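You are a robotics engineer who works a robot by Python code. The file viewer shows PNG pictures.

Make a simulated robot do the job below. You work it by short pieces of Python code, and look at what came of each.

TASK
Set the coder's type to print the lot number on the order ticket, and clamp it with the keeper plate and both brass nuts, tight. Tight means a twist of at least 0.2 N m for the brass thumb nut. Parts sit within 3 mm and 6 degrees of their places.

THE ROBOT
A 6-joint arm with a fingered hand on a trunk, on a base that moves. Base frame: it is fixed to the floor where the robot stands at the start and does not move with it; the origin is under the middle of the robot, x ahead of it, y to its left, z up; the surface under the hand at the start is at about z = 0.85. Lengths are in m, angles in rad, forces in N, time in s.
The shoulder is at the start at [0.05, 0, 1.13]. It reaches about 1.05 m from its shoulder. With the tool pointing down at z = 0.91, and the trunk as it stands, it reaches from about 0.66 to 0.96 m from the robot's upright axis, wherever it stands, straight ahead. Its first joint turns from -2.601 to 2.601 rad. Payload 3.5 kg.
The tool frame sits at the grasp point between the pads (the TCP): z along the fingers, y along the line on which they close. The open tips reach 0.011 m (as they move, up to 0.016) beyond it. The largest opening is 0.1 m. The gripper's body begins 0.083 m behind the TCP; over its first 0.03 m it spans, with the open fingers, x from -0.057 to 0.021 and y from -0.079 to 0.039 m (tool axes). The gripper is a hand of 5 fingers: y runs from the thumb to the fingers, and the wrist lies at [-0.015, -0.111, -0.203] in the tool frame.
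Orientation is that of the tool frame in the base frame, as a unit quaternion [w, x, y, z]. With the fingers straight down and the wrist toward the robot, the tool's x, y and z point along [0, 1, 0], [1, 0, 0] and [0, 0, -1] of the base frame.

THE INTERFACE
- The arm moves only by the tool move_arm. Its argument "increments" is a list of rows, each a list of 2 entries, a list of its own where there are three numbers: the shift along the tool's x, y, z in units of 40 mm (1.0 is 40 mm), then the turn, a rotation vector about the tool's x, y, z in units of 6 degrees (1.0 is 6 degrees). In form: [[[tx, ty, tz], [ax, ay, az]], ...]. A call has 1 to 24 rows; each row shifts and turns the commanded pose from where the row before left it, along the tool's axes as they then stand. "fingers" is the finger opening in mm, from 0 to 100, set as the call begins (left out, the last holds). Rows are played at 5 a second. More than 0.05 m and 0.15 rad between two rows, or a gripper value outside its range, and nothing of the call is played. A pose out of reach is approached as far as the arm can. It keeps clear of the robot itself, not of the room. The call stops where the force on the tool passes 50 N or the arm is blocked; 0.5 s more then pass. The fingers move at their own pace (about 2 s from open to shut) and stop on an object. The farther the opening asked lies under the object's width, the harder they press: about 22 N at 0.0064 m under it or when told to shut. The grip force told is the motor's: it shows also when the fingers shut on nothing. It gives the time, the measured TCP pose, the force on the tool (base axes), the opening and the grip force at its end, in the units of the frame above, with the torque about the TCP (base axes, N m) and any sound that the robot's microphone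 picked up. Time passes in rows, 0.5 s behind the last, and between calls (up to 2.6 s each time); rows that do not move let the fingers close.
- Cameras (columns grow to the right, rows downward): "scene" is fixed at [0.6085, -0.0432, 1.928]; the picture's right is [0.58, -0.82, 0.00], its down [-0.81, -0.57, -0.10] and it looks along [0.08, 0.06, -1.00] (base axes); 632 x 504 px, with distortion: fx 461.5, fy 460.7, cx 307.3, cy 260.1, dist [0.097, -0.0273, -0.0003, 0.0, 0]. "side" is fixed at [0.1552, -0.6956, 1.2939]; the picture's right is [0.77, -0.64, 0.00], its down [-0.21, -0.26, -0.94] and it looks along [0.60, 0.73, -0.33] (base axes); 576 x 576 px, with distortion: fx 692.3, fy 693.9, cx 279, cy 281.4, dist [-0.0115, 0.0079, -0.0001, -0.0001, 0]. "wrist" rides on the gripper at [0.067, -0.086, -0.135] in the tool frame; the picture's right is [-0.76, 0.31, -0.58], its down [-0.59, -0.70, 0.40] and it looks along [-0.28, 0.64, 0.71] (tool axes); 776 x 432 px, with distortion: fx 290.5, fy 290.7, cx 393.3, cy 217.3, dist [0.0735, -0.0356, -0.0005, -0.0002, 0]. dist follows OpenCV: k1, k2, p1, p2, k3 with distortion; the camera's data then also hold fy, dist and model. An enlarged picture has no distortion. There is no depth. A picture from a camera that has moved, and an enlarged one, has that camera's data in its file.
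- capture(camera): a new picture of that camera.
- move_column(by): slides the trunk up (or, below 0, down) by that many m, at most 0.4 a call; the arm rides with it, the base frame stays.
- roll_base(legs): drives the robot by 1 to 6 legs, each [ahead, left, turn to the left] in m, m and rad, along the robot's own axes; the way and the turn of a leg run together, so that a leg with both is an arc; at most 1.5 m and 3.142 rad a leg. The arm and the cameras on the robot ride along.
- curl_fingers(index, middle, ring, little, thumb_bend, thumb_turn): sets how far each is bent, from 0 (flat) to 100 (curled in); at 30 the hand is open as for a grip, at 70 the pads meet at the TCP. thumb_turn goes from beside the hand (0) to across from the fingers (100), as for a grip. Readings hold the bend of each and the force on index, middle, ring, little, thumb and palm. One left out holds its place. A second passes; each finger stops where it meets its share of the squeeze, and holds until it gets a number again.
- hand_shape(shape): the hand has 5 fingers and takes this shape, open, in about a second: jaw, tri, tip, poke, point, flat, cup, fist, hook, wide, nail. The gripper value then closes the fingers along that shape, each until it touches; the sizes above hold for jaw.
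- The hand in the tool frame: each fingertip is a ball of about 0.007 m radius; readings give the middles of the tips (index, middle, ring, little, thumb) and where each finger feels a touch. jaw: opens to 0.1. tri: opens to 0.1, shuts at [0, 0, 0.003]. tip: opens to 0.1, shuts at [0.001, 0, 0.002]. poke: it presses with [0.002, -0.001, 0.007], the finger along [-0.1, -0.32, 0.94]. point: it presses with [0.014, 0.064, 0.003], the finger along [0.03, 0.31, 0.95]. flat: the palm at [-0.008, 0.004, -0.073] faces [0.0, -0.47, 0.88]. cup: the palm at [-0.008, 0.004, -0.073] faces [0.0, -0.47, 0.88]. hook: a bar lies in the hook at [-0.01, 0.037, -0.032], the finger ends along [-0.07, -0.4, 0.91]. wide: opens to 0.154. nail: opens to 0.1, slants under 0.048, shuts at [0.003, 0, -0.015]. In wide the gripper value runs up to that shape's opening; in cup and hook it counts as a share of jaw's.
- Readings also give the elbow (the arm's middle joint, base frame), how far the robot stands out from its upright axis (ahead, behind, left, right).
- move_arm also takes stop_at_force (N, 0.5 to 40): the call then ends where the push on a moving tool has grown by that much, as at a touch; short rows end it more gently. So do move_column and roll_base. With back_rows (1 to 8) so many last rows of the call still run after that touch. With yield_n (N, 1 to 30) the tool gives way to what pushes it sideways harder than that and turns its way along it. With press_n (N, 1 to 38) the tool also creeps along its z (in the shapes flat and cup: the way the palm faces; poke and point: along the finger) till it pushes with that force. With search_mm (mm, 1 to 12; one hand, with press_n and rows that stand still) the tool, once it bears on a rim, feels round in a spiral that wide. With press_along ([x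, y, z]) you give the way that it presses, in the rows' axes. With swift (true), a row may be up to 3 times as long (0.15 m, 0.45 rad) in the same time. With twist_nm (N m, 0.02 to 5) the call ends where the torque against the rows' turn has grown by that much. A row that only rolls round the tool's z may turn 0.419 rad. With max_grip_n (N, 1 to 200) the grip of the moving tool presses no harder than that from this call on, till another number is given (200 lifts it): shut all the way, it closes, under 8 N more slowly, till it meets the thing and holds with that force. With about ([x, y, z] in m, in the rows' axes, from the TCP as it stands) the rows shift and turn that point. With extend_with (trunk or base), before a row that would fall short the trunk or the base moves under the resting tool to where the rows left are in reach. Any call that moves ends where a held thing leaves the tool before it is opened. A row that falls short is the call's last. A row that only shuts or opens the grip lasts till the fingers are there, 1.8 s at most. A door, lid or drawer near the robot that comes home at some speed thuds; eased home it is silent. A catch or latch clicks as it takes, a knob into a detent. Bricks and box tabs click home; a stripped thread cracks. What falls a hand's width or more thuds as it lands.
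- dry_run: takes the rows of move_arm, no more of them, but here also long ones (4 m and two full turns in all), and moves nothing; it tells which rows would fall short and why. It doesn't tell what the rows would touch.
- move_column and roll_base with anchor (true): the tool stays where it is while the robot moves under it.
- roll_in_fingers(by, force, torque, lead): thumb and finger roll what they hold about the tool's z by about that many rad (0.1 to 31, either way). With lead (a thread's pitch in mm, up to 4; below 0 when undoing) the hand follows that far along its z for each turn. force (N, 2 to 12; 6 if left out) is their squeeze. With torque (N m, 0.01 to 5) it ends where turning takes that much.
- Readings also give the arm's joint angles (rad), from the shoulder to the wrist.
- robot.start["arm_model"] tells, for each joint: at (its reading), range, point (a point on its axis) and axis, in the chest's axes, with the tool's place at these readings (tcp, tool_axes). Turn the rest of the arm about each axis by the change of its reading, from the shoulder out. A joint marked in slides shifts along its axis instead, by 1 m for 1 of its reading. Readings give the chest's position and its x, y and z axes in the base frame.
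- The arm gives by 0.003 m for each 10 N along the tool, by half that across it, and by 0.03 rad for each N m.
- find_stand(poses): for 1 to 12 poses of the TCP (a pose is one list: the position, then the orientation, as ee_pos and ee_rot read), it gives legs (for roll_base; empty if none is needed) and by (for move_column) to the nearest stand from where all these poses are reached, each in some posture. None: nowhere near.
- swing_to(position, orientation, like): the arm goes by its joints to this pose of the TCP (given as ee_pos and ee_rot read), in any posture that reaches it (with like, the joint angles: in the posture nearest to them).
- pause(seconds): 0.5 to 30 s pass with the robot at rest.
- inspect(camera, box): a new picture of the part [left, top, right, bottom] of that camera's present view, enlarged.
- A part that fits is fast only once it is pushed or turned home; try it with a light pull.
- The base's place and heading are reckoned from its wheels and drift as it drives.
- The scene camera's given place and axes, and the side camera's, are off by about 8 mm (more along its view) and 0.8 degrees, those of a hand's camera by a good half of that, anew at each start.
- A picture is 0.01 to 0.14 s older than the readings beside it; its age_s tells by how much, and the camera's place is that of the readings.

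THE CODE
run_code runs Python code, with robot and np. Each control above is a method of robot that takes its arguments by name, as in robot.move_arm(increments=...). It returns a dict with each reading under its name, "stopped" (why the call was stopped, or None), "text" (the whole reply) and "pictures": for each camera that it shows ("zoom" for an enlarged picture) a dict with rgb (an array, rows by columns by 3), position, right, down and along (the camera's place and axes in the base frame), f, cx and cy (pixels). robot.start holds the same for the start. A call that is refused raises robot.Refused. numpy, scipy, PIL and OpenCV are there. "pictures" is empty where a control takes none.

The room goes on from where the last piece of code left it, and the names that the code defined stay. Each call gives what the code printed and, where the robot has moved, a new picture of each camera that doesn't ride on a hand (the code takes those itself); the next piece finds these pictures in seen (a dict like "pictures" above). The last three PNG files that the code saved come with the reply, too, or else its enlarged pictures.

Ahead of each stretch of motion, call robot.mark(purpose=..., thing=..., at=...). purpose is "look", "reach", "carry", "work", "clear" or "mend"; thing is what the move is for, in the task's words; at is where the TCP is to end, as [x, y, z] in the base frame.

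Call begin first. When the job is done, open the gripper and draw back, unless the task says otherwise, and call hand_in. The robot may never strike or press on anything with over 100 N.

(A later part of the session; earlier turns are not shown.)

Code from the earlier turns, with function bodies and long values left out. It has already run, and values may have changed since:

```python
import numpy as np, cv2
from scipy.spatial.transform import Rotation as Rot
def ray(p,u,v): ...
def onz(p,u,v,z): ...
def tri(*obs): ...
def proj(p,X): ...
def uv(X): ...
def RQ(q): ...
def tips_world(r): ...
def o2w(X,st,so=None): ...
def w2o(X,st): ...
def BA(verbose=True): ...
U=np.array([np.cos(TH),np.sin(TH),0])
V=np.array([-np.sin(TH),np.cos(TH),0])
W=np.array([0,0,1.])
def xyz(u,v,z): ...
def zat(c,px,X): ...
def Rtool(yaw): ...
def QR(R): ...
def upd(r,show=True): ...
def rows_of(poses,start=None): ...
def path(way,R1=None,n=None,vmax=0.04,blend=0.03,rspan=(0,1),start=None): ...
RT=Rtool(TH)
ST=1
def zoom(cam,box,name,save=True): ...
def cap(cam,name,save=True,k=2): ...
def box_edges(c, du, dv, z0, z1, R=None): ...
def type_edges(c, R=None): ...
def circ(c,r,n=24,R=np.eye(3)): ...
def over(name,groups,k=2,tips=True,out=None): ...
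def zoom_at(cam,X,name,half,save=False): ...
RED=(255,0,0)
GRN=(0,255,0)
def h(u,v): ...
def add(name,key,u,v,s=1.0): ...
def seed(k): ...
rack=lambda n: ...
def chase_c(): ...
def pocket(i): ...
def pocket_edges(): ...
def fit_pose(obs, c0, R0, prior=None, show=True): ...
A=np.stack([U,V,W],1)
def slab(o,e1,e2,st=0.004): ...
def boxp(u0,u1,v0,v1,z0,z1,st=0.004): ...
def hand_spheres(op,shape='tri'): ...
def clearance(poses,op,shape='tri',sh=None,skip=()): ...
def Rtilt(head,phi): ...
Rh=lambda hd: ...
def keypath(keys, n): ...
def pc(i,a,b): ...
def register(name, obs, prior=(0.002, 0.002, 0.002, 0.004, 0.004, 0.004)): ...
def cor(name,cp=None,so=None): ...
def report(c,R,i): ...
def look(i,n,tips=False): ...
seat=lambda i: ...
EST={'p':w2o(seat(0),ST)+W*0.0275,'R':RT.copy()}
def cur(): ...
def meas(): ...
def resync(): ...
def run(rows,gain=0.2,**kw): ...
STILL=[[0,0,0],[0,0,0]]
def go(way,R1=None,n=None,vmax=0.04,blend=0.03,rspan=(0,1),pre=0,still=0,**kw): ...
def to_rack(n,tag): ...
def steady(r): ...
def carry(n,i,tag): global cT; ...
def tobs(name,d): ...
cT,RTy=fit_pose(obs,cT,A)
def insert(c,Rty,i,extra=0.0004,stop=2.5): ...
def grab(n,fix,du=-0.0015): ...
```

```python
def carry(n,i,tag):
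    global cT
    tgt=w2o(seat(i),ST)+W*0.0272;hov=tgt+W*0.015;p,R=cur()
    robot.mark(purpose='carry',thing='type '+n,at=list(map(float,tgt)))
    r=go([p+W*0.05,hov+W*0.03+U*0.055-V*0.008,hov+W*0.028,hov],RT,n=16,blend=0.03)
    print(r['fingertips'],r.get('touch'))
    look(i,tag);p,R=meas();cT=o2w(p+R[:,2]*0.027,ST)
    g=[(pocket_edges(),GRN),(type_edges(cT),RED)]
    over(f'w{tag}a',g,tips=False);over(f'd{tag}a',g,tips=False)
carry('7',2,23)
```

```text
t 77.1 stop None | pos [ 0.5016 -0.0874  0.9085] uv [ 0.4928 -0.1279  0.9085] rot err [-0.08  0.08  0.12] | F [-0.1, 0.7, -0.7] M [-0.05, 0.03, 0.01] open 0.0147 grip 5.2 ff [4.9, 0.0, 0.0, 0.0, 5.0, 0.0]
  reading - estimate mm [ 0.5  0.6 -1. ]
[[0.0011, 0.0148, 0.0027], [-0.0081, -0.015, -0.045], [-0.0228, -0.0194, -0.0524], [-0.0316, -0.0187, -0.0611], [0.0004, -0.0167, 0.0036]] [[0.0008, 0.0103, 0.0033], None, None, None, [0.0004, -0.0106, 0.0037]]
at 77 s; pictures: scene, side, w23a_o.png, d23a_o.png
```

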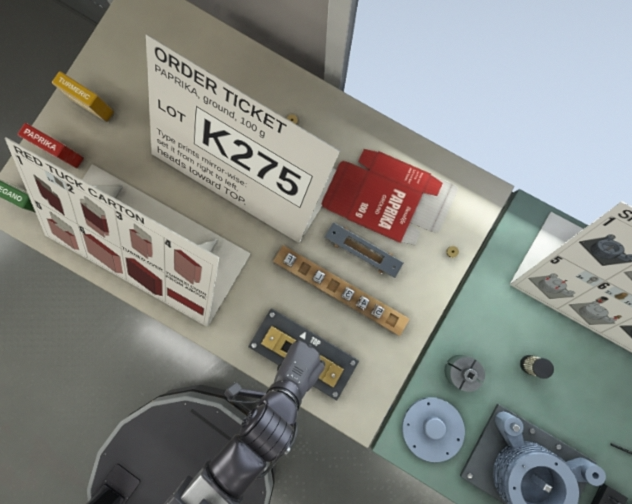

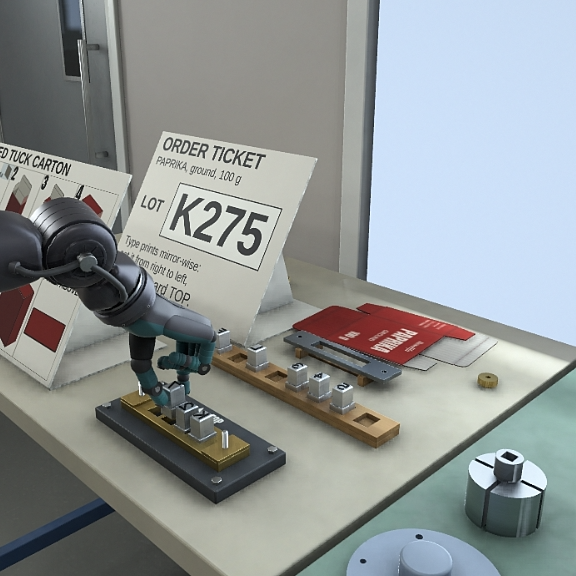

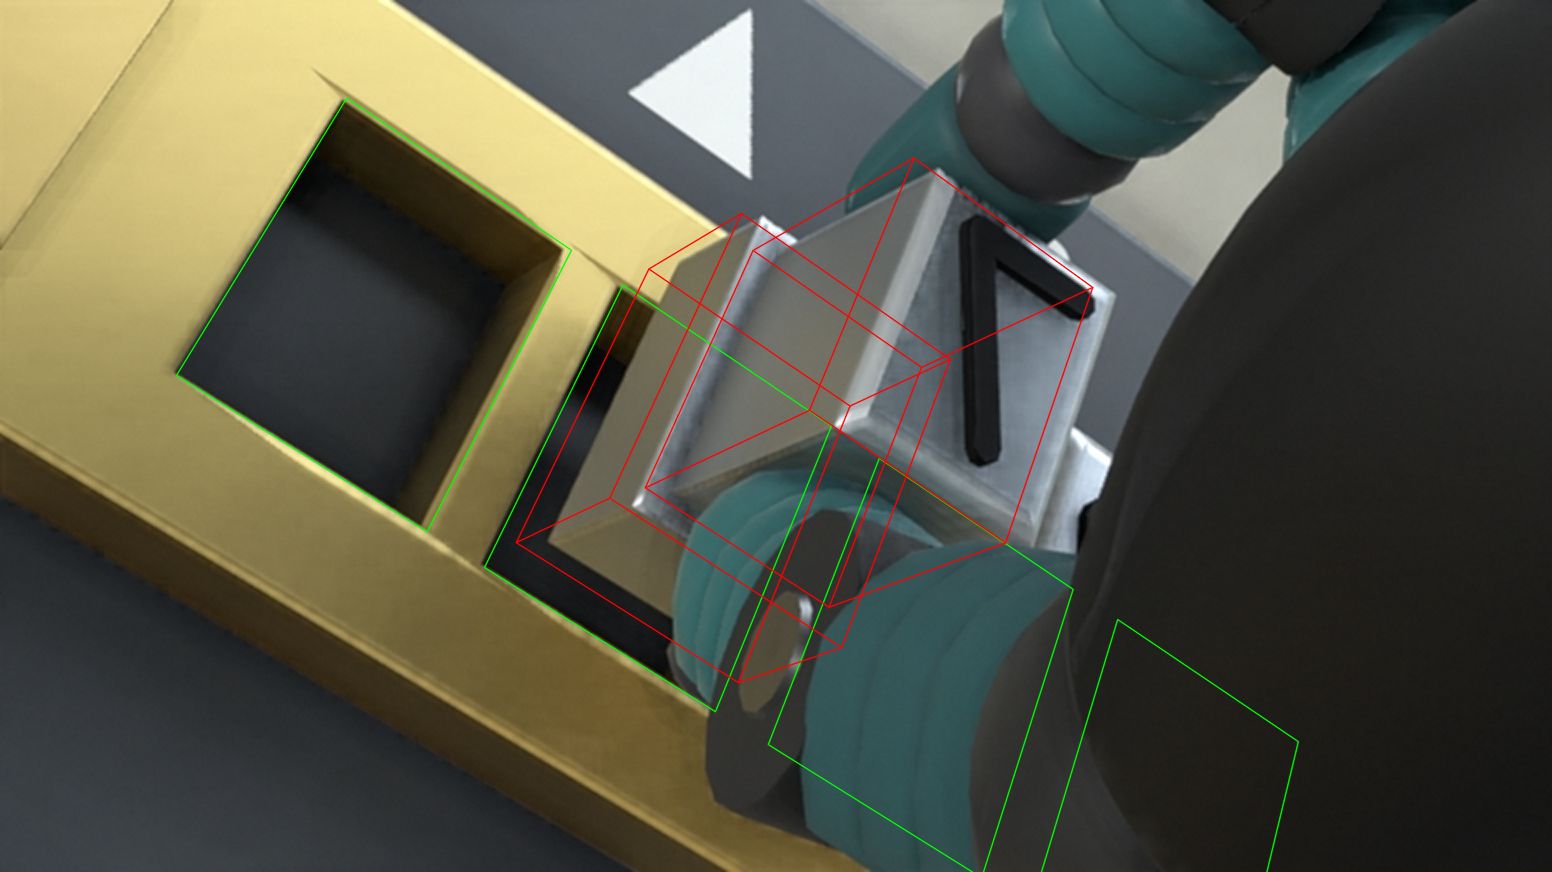

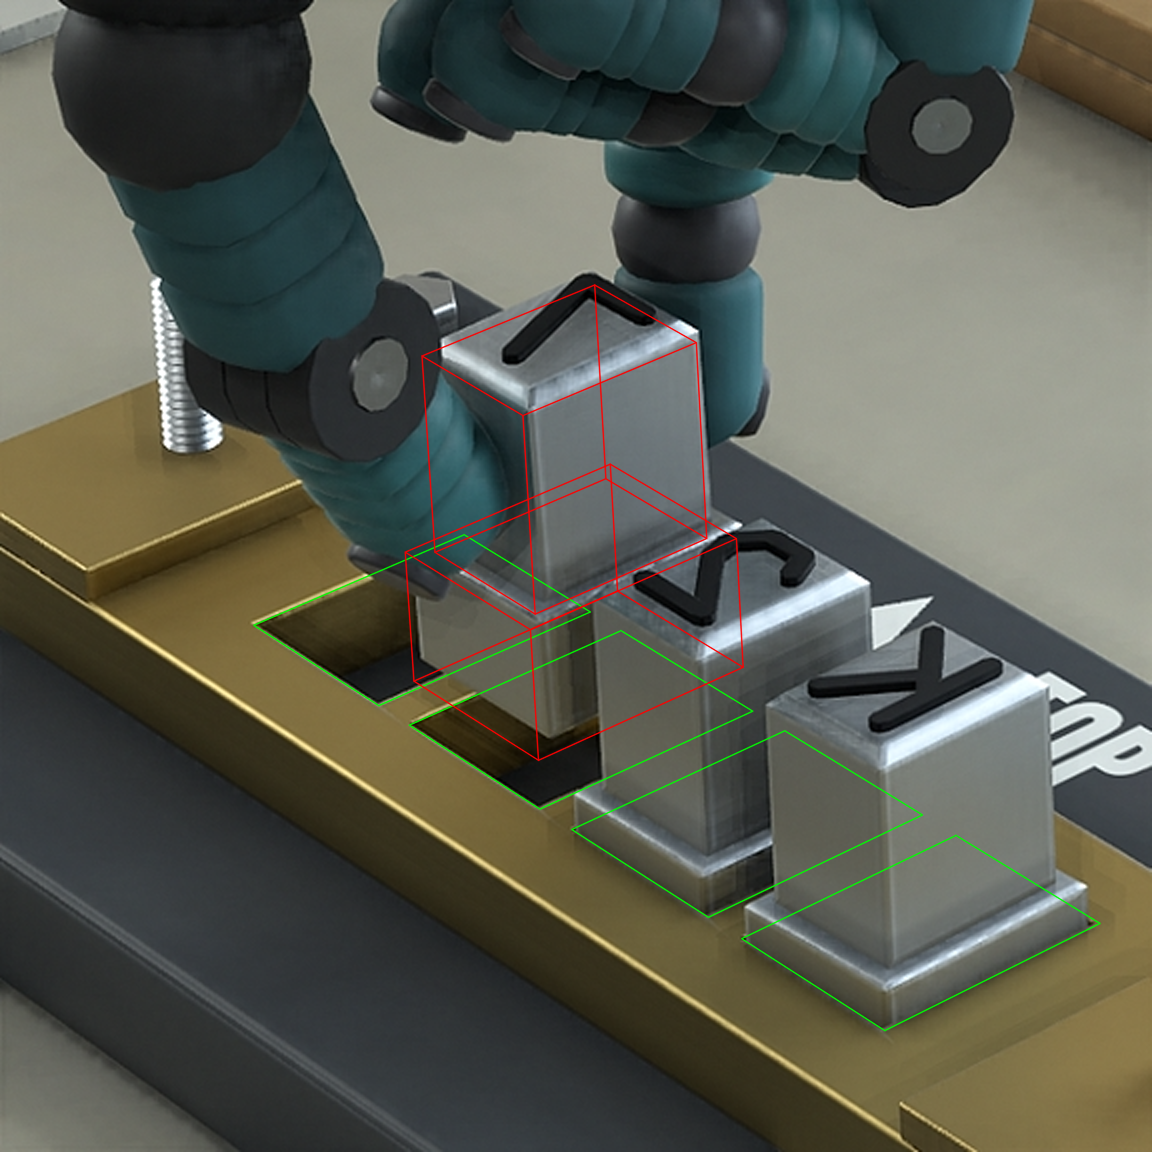

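```python
register('w23a',[(pc(3,1,1),*h(344,98)),(pc(3,1,-1),*h(566,248)),(pc(3,-1,1),*h(174,373)),(pc(3,-1,-1),*h(423,530)),(pc(2,1,1),*h(619,286)),(pc(2,-1,1),*h(482,566))])
register('d23a',[(pc(2,-1,1),*h(410,726)),(pc(2,-1,-1),*h(540,808)),(pc(3,-1,1),*h(254,626)),(pc(3,-1,-1),*h(379,704)),(pc(1,-1,-1),*h(708,917)),(pc(0,-1,-1),*h(885,1030)),(pc(0,1,-1),*h(1098,924))],prior=(.001,)*6)
obs=tobs('w23a',dict(bnl=(549,541),sfl=(763,215),snl=(632,505),tfl=(937,168),tnl=(833,422),tfr=(1116,294)))+tobs('d23a',dict(bnl=(420,657),bnr=(551,739),snr=(540,615),sfr=(742,523),tnr=(527,396),tfr=(699,327)))
cT,RTy=fit_pose(obs,cT,A);report(cT,RTy,2)
g=[(pocket_edges(),GRN),(type_edges(cT,RTy),RED)]
over('w23a',g,tips=False);over('d23a',g,tips=False)
```

```text
w23a fix [-0.0003 -0.0001  0.0007 -0.0004 -0.0008  0.0005] res [-0.2 -0.1  0.8  0.7 -0.1  0.4  0.3 -0.  -0.  -0.9 -0.7 -0.2]
d23a fix [-0.0002 -0.0002  0.0002  0.     -0.      0.0001] res [-0.4 -0.5 -0.1  0.4 -0.1 -0.5 -0.1  0.7  0.1  0.  -0.2  0.2  0.8 -0.4]
res [-0.2 -0.1  0.3  1.   2.3 -1.1  0.3 -0.1  2.  -0.4 -1.6 -1.1  2.2  2.5 -1.4 -0.5 -0.8  0.4 -1.9 -1.3  0.1  3.9 -2.   0.2]
foot minus pocket rim (u,v,z) mm [ 0.56 -0.49  6.71] turn about u,v,z deg [ 0.21 -1.18  0.92]
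at 77 s; pictures: w23a_o.png, d23a_o.png
```

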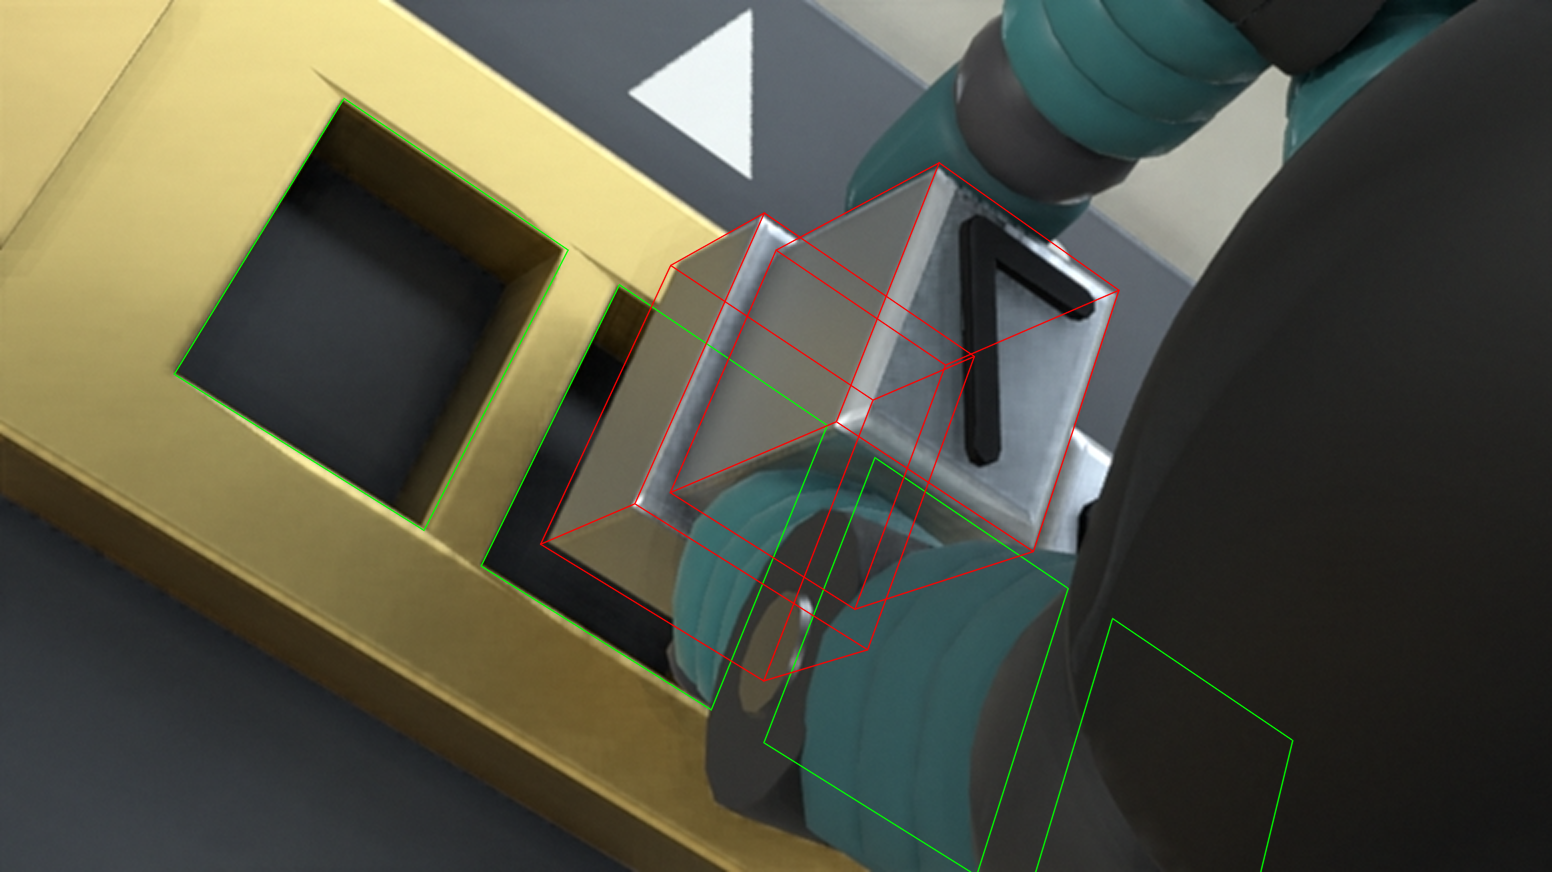

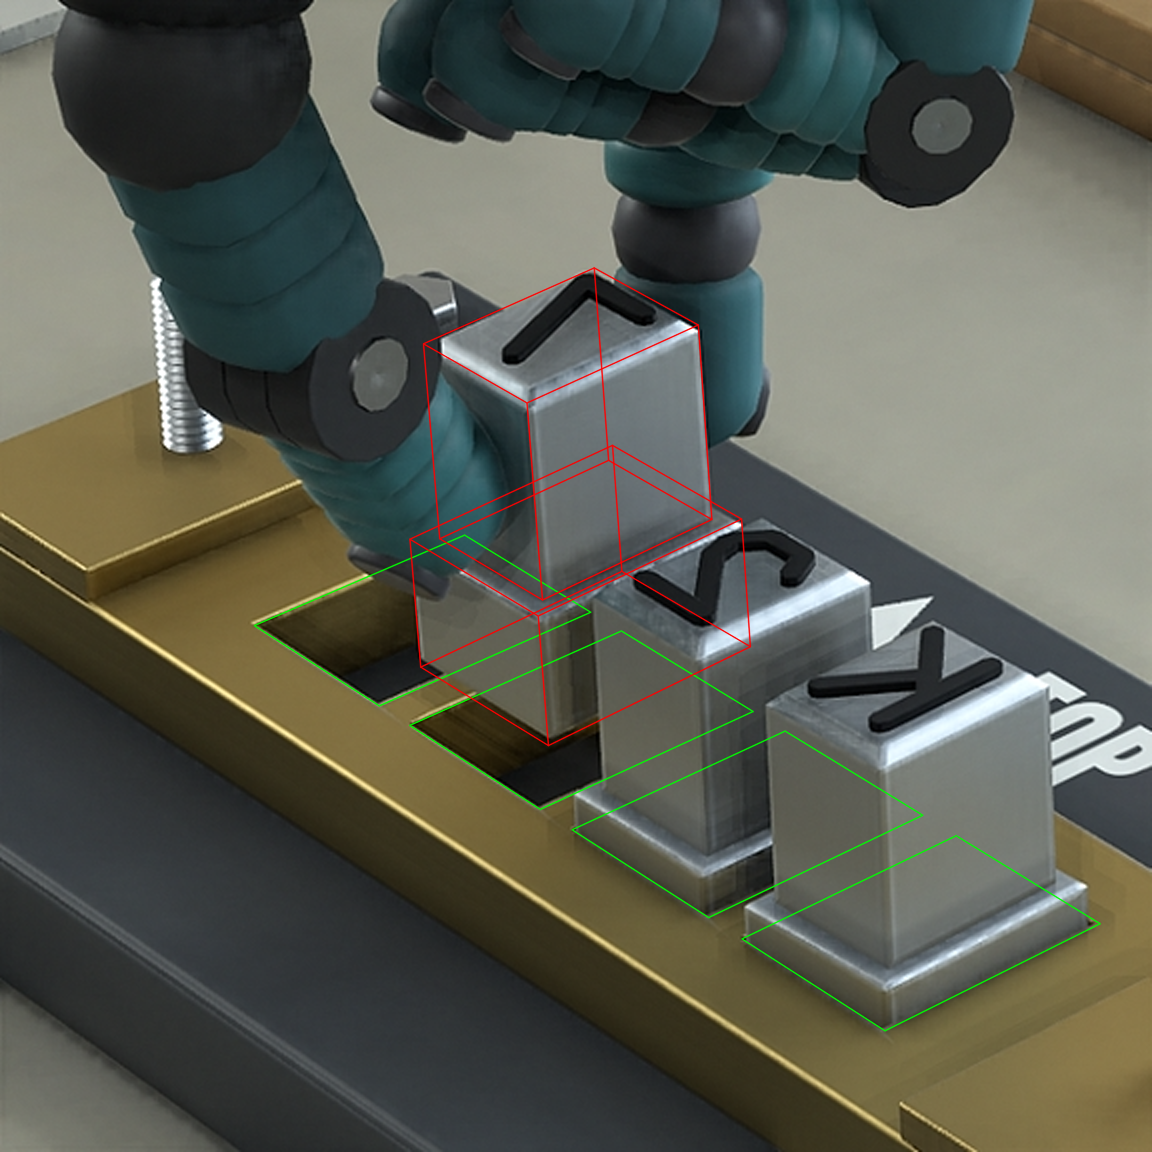

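```python
r=insert(cT,RTy,2,extra=0.0)
look(2,24)
over('d24a',[(pocket_edges(),GRN),(type_edges(seat(2)),RED)],tips=False)
```

```text
t 78.6 stop None | pos [ 0.5004 -0.0861  0.8948] uv [ 0.4918 -0.1265  0.8948] rot err [-0.29  1.04 -0.53] | F [0.5, -0.4, -0.1] M [0.01, 0.0, 0.03] open 0.0148 grip 5.4 ff [5.7, 0.1, 0.0, 0.0, 5.2, 0.1]
  reading - estimate mm [-0.6  1.3  2. ]
went down 0.0137 of 0.0165 [[0.001, 0.0094, 0.0027], None, None, None, [0.0009, -0.0105, 0.0036]]
at 79 s; pictures: scene, side, d24a_o.png
```

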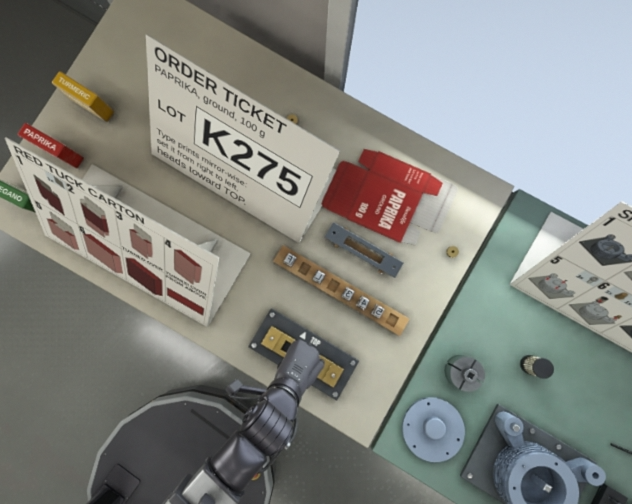

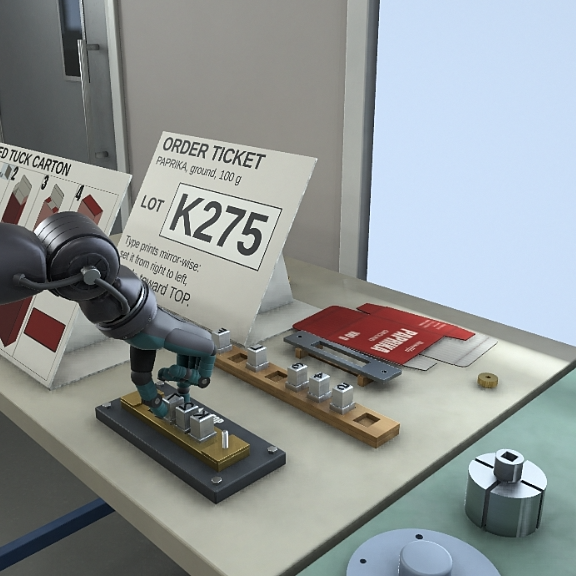

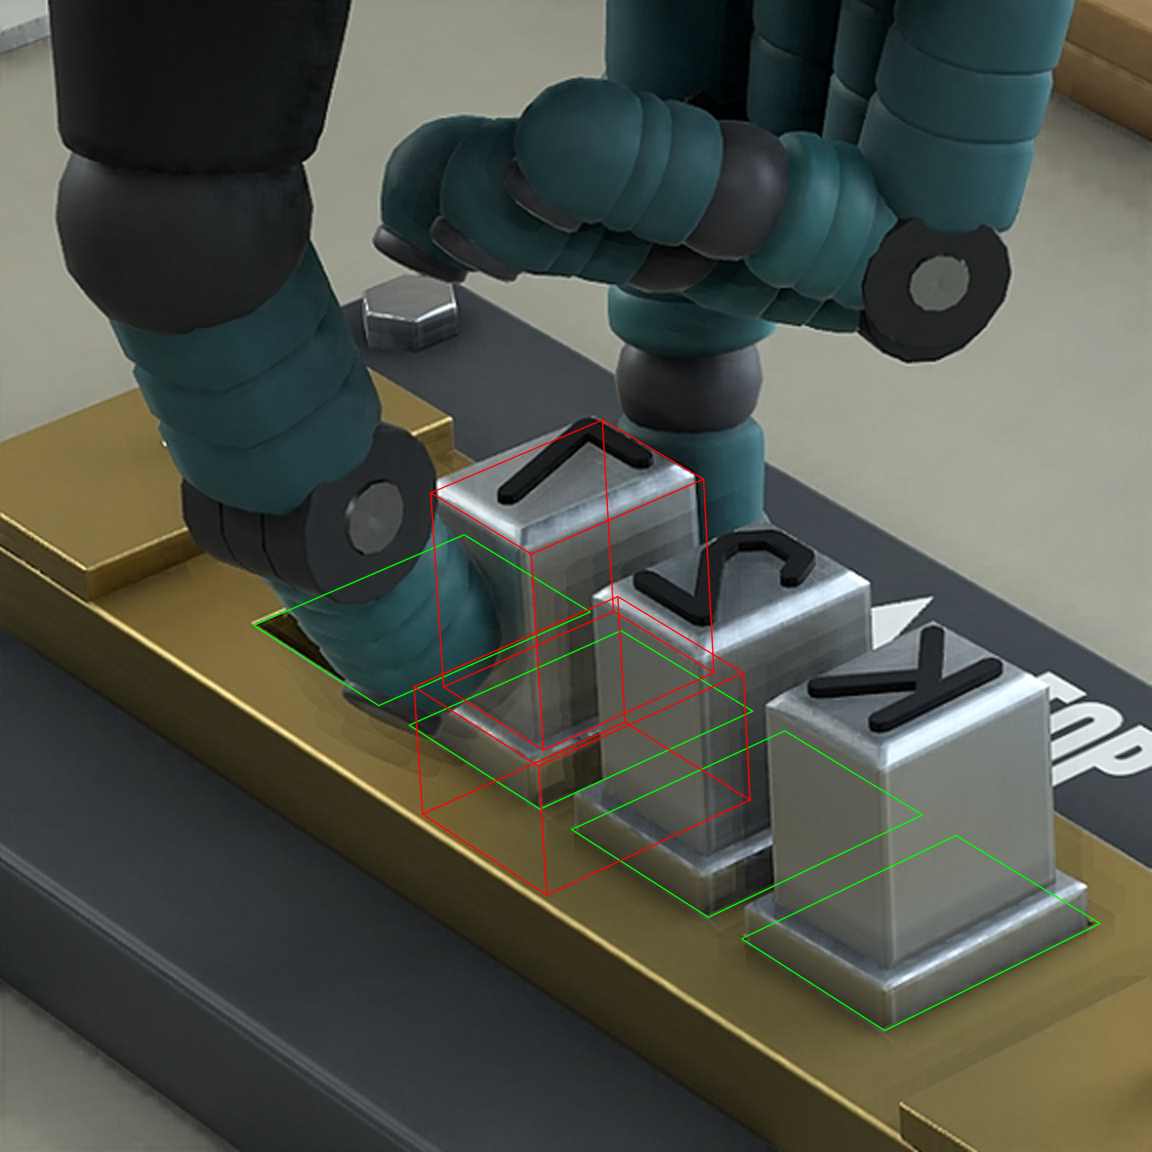

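```python
gp=to_rack('5',25)
zoom_at('side',pocket(1)+W*.012,'d25b',48,save=True)
```

```text
t 86.2 stop None | pos [ 0.6803 -0.1794  0.9116] uv [ 0.6635 -0.2341  0.9116] rot err [-0.01  0.16  0.12] | F [0.0, 0.9, -0.4] M [0.03, 0.02, 0.0] open 0.0298 grip 0.0 ff [0.1, 0.0, 0.0, 0.1, 0.0, 0.0]
  reading - estimate mm [1.4 1.7 0.3]
[[0.0002, 0.0245, 0.0039], [-0.0097, -0.0116, -0.032], [-0.025, -0.0163, -0.0403], [-0.0321, -0.0152, -0.0485], [0.0006, -0.0266, 0.0029]]
at 89 s; pictures: scene, side, w25a_o.png, d25a_o.png, d25b.png
```

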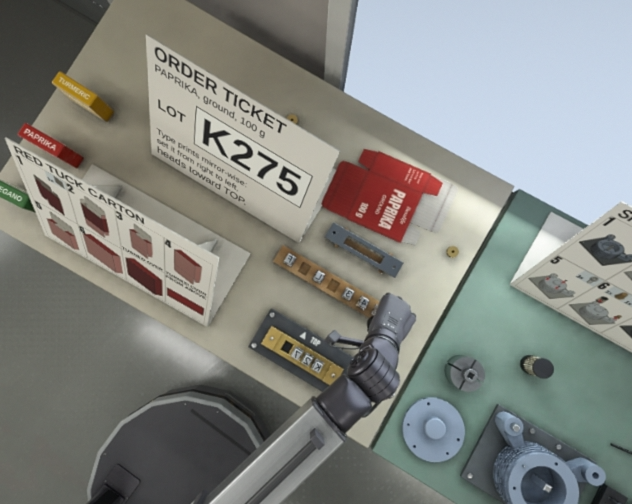

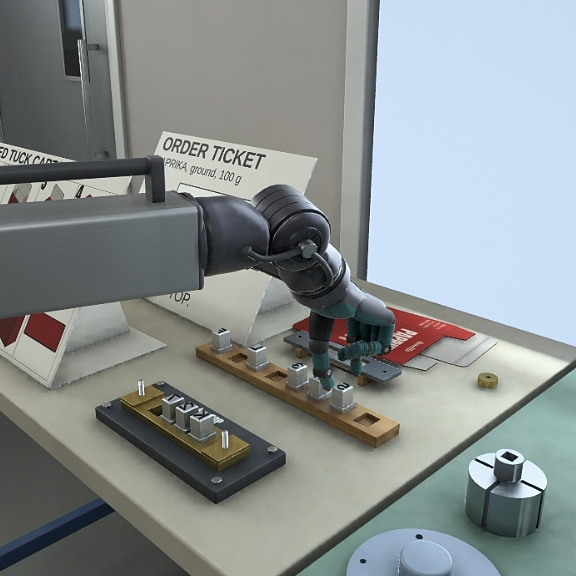

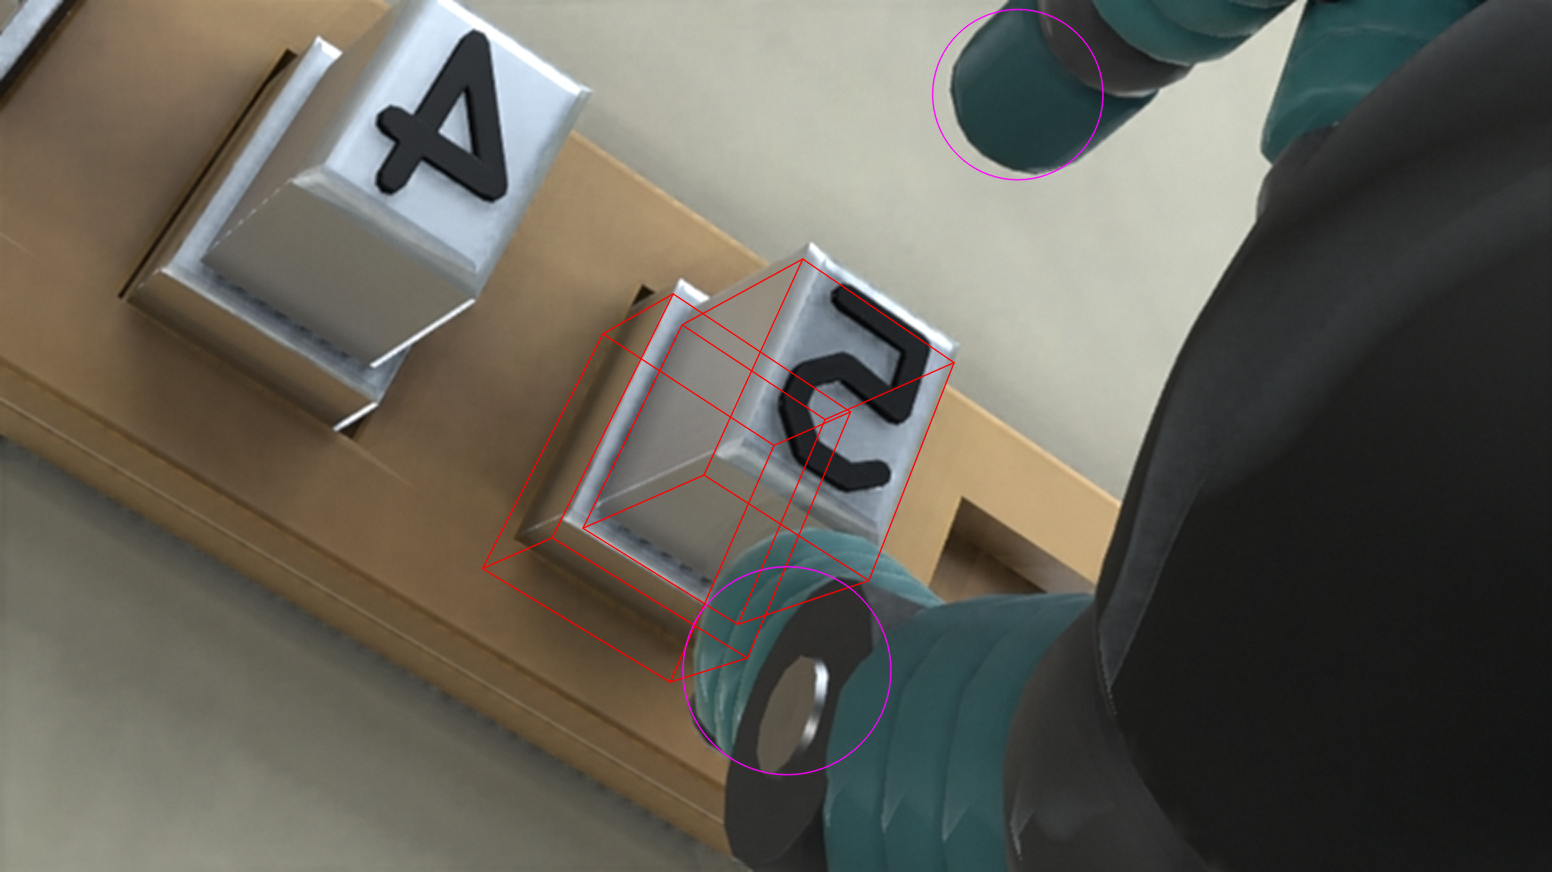

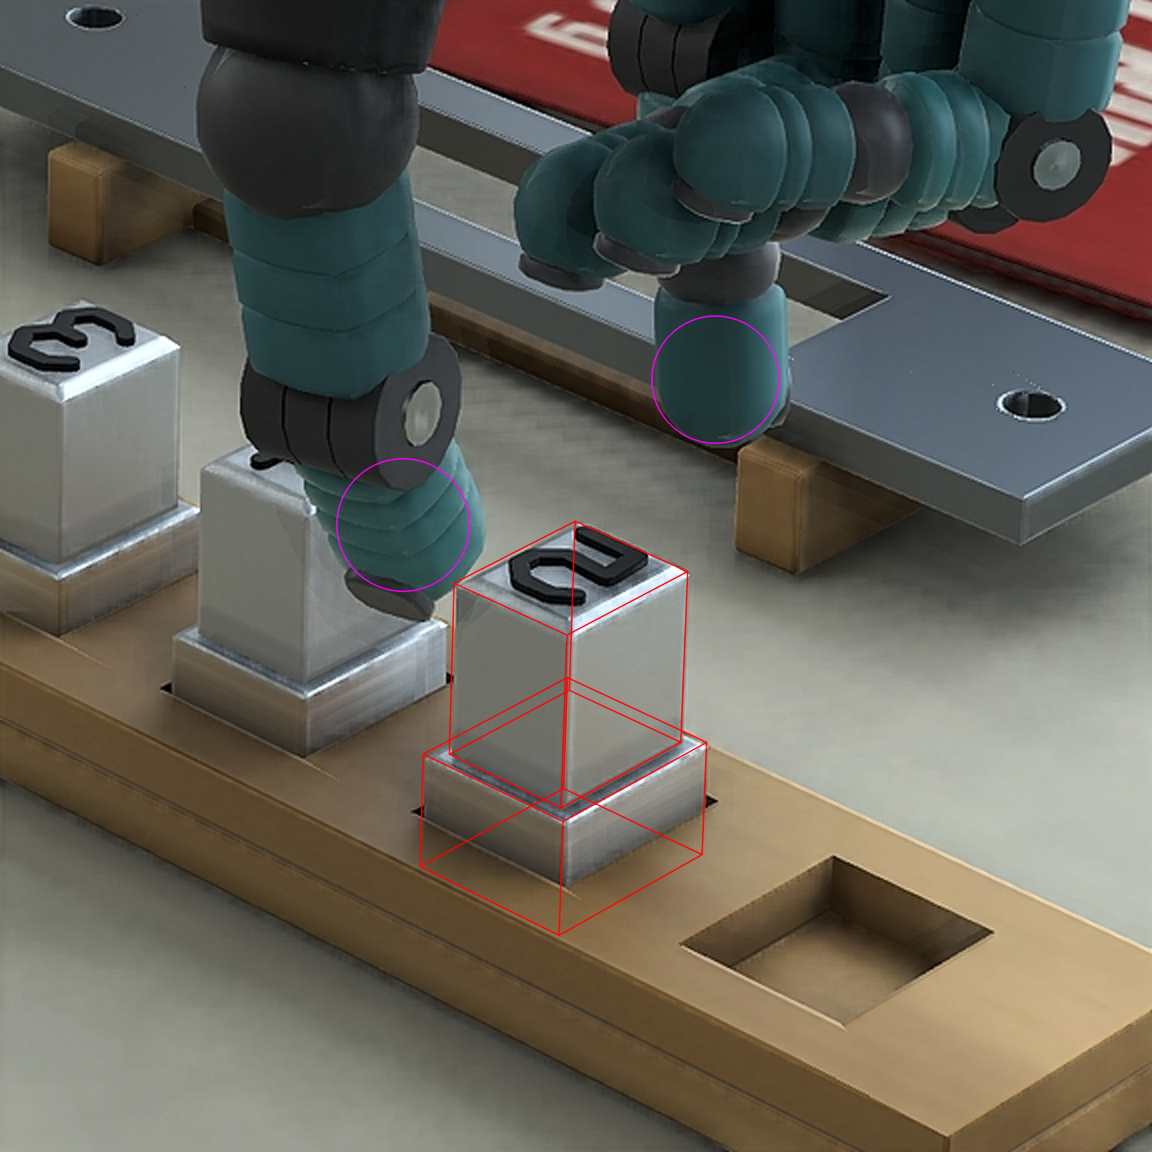

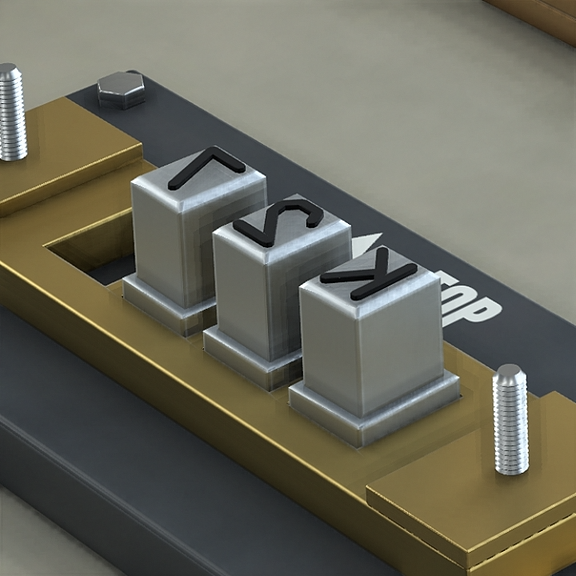

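```python
r=grab('5',(-2.1,-0.2,-0.3),du=-0.0012)
zoom_at('side',rack('5')+W*.03,'d26a',48);over('d26a',[(type_edges(rack('5')),RED)],tips=False)
```

```text
t 91.9 stop None | pos [ 0.6798 -0.1834  0.8862] uv [ 0.6627 -0.238   0.8862] rot err [-0.01  0.16  0.12] | F [-0.1, -0.3, 1.0] M [-0.03, 0.02, 0.0] open 0.0298 grip 0.1 ff [0.0, 0.0, 0.0, 0.0, 0.0, 0.0]
  reading - estimate mm [ 1.8 -2.2 -0.1]
t 93.7 stop None | pos [ 0.6795 -0.1831  0.8861] uv [ 0.6624 -0.2377  0.8861] rot err [-0.01  0.16  0.12] | F [-0.1, -0.6, 0.5] M [-0.01, 0.0, 0.02] open 0.0218 grip 5.3 ff [3.3, 0.0, 0.1, 0.0, 3.3, 0.0]
  reading - estimate mm [ 1.1 -1.5 -0.2]
[[0.001, 0.0174, 0.0026], [-0.008, -0.0152, -0.042], [-0.0229, -0.0191, -0.0482], [-0.0324, -0.017, -0.0586], [0.0004, -0.0145, 0.0025]] [[0.001, 0.0131, 0.0025], None, None, None, [-0.0004, -0.008, 0.003]]
at 94 s; pictures: scene, side, d26a_o.png
```

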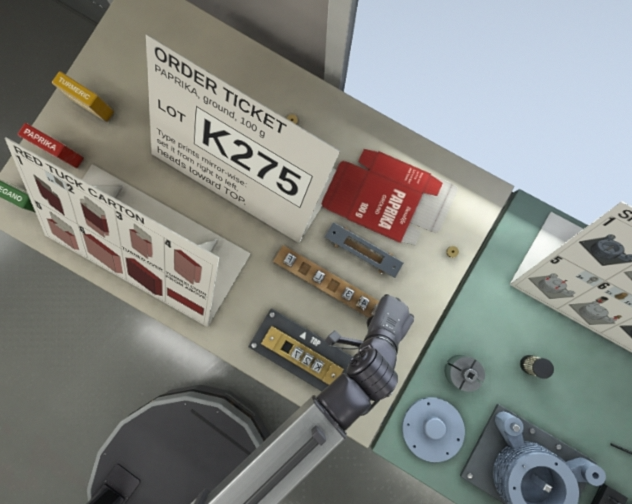

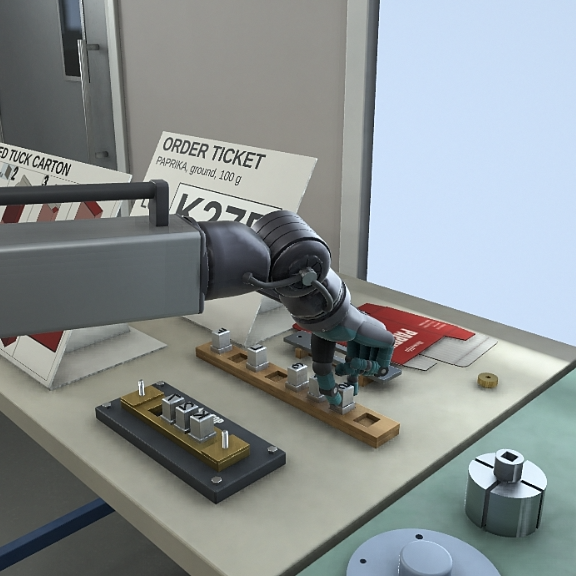

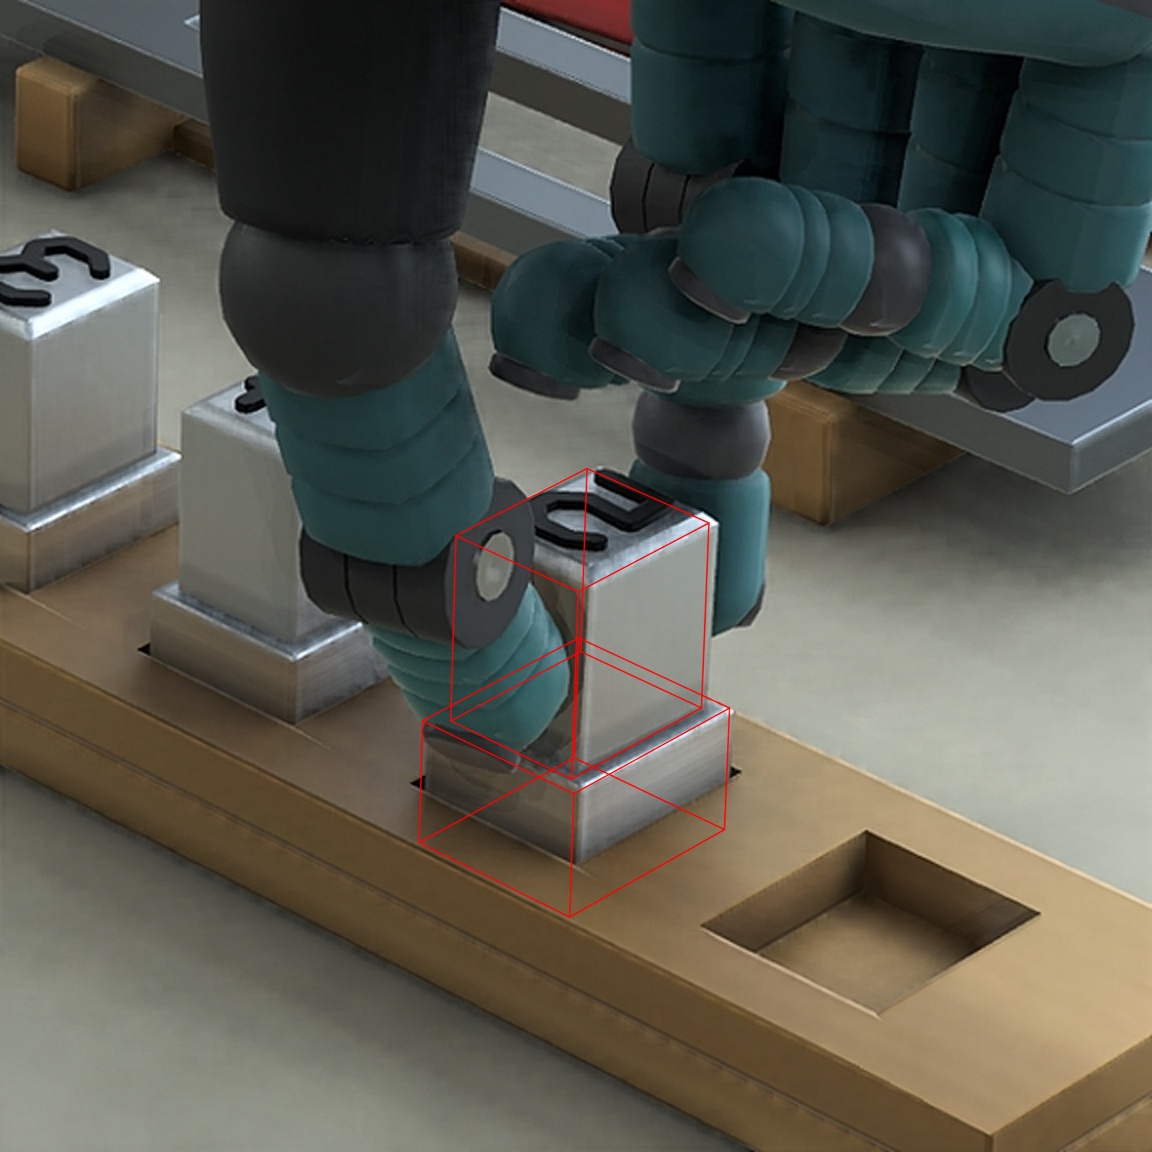

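```python
carry('5',3,27)
```

```text
t 97.3 stop None | pos [ 0.4985 -0.0632  0.9081] uv [ 0.4917 -0.1035  0.9081] rot err [-0.01  0.16  0.12] | F [-0.4, -0.7, -0.9] M [0.0, 0.02, 0.0] open 0.021 grip 5.0 ff [3.1, 0.0, 0.0, 0.0, 3.1, 0.0]
  reading - estimate mm [-0.6 -1.  -1.4]
[[0.001, 0.0174, 0.0026], [-0.0078, -0.0161, -0.0458], [-0.0232, -0.0192, -0.053], [-0.0321, -0.0182, -0.0594], [0.0001, -0.0148, 0.003]] [[0.0011, 0.0124, 0.003], None, None, None, [0.0003, -0.0072, 0.003]]
at 97 s; pictures: scene, side, w27a_o.png, d27a_o.png
```

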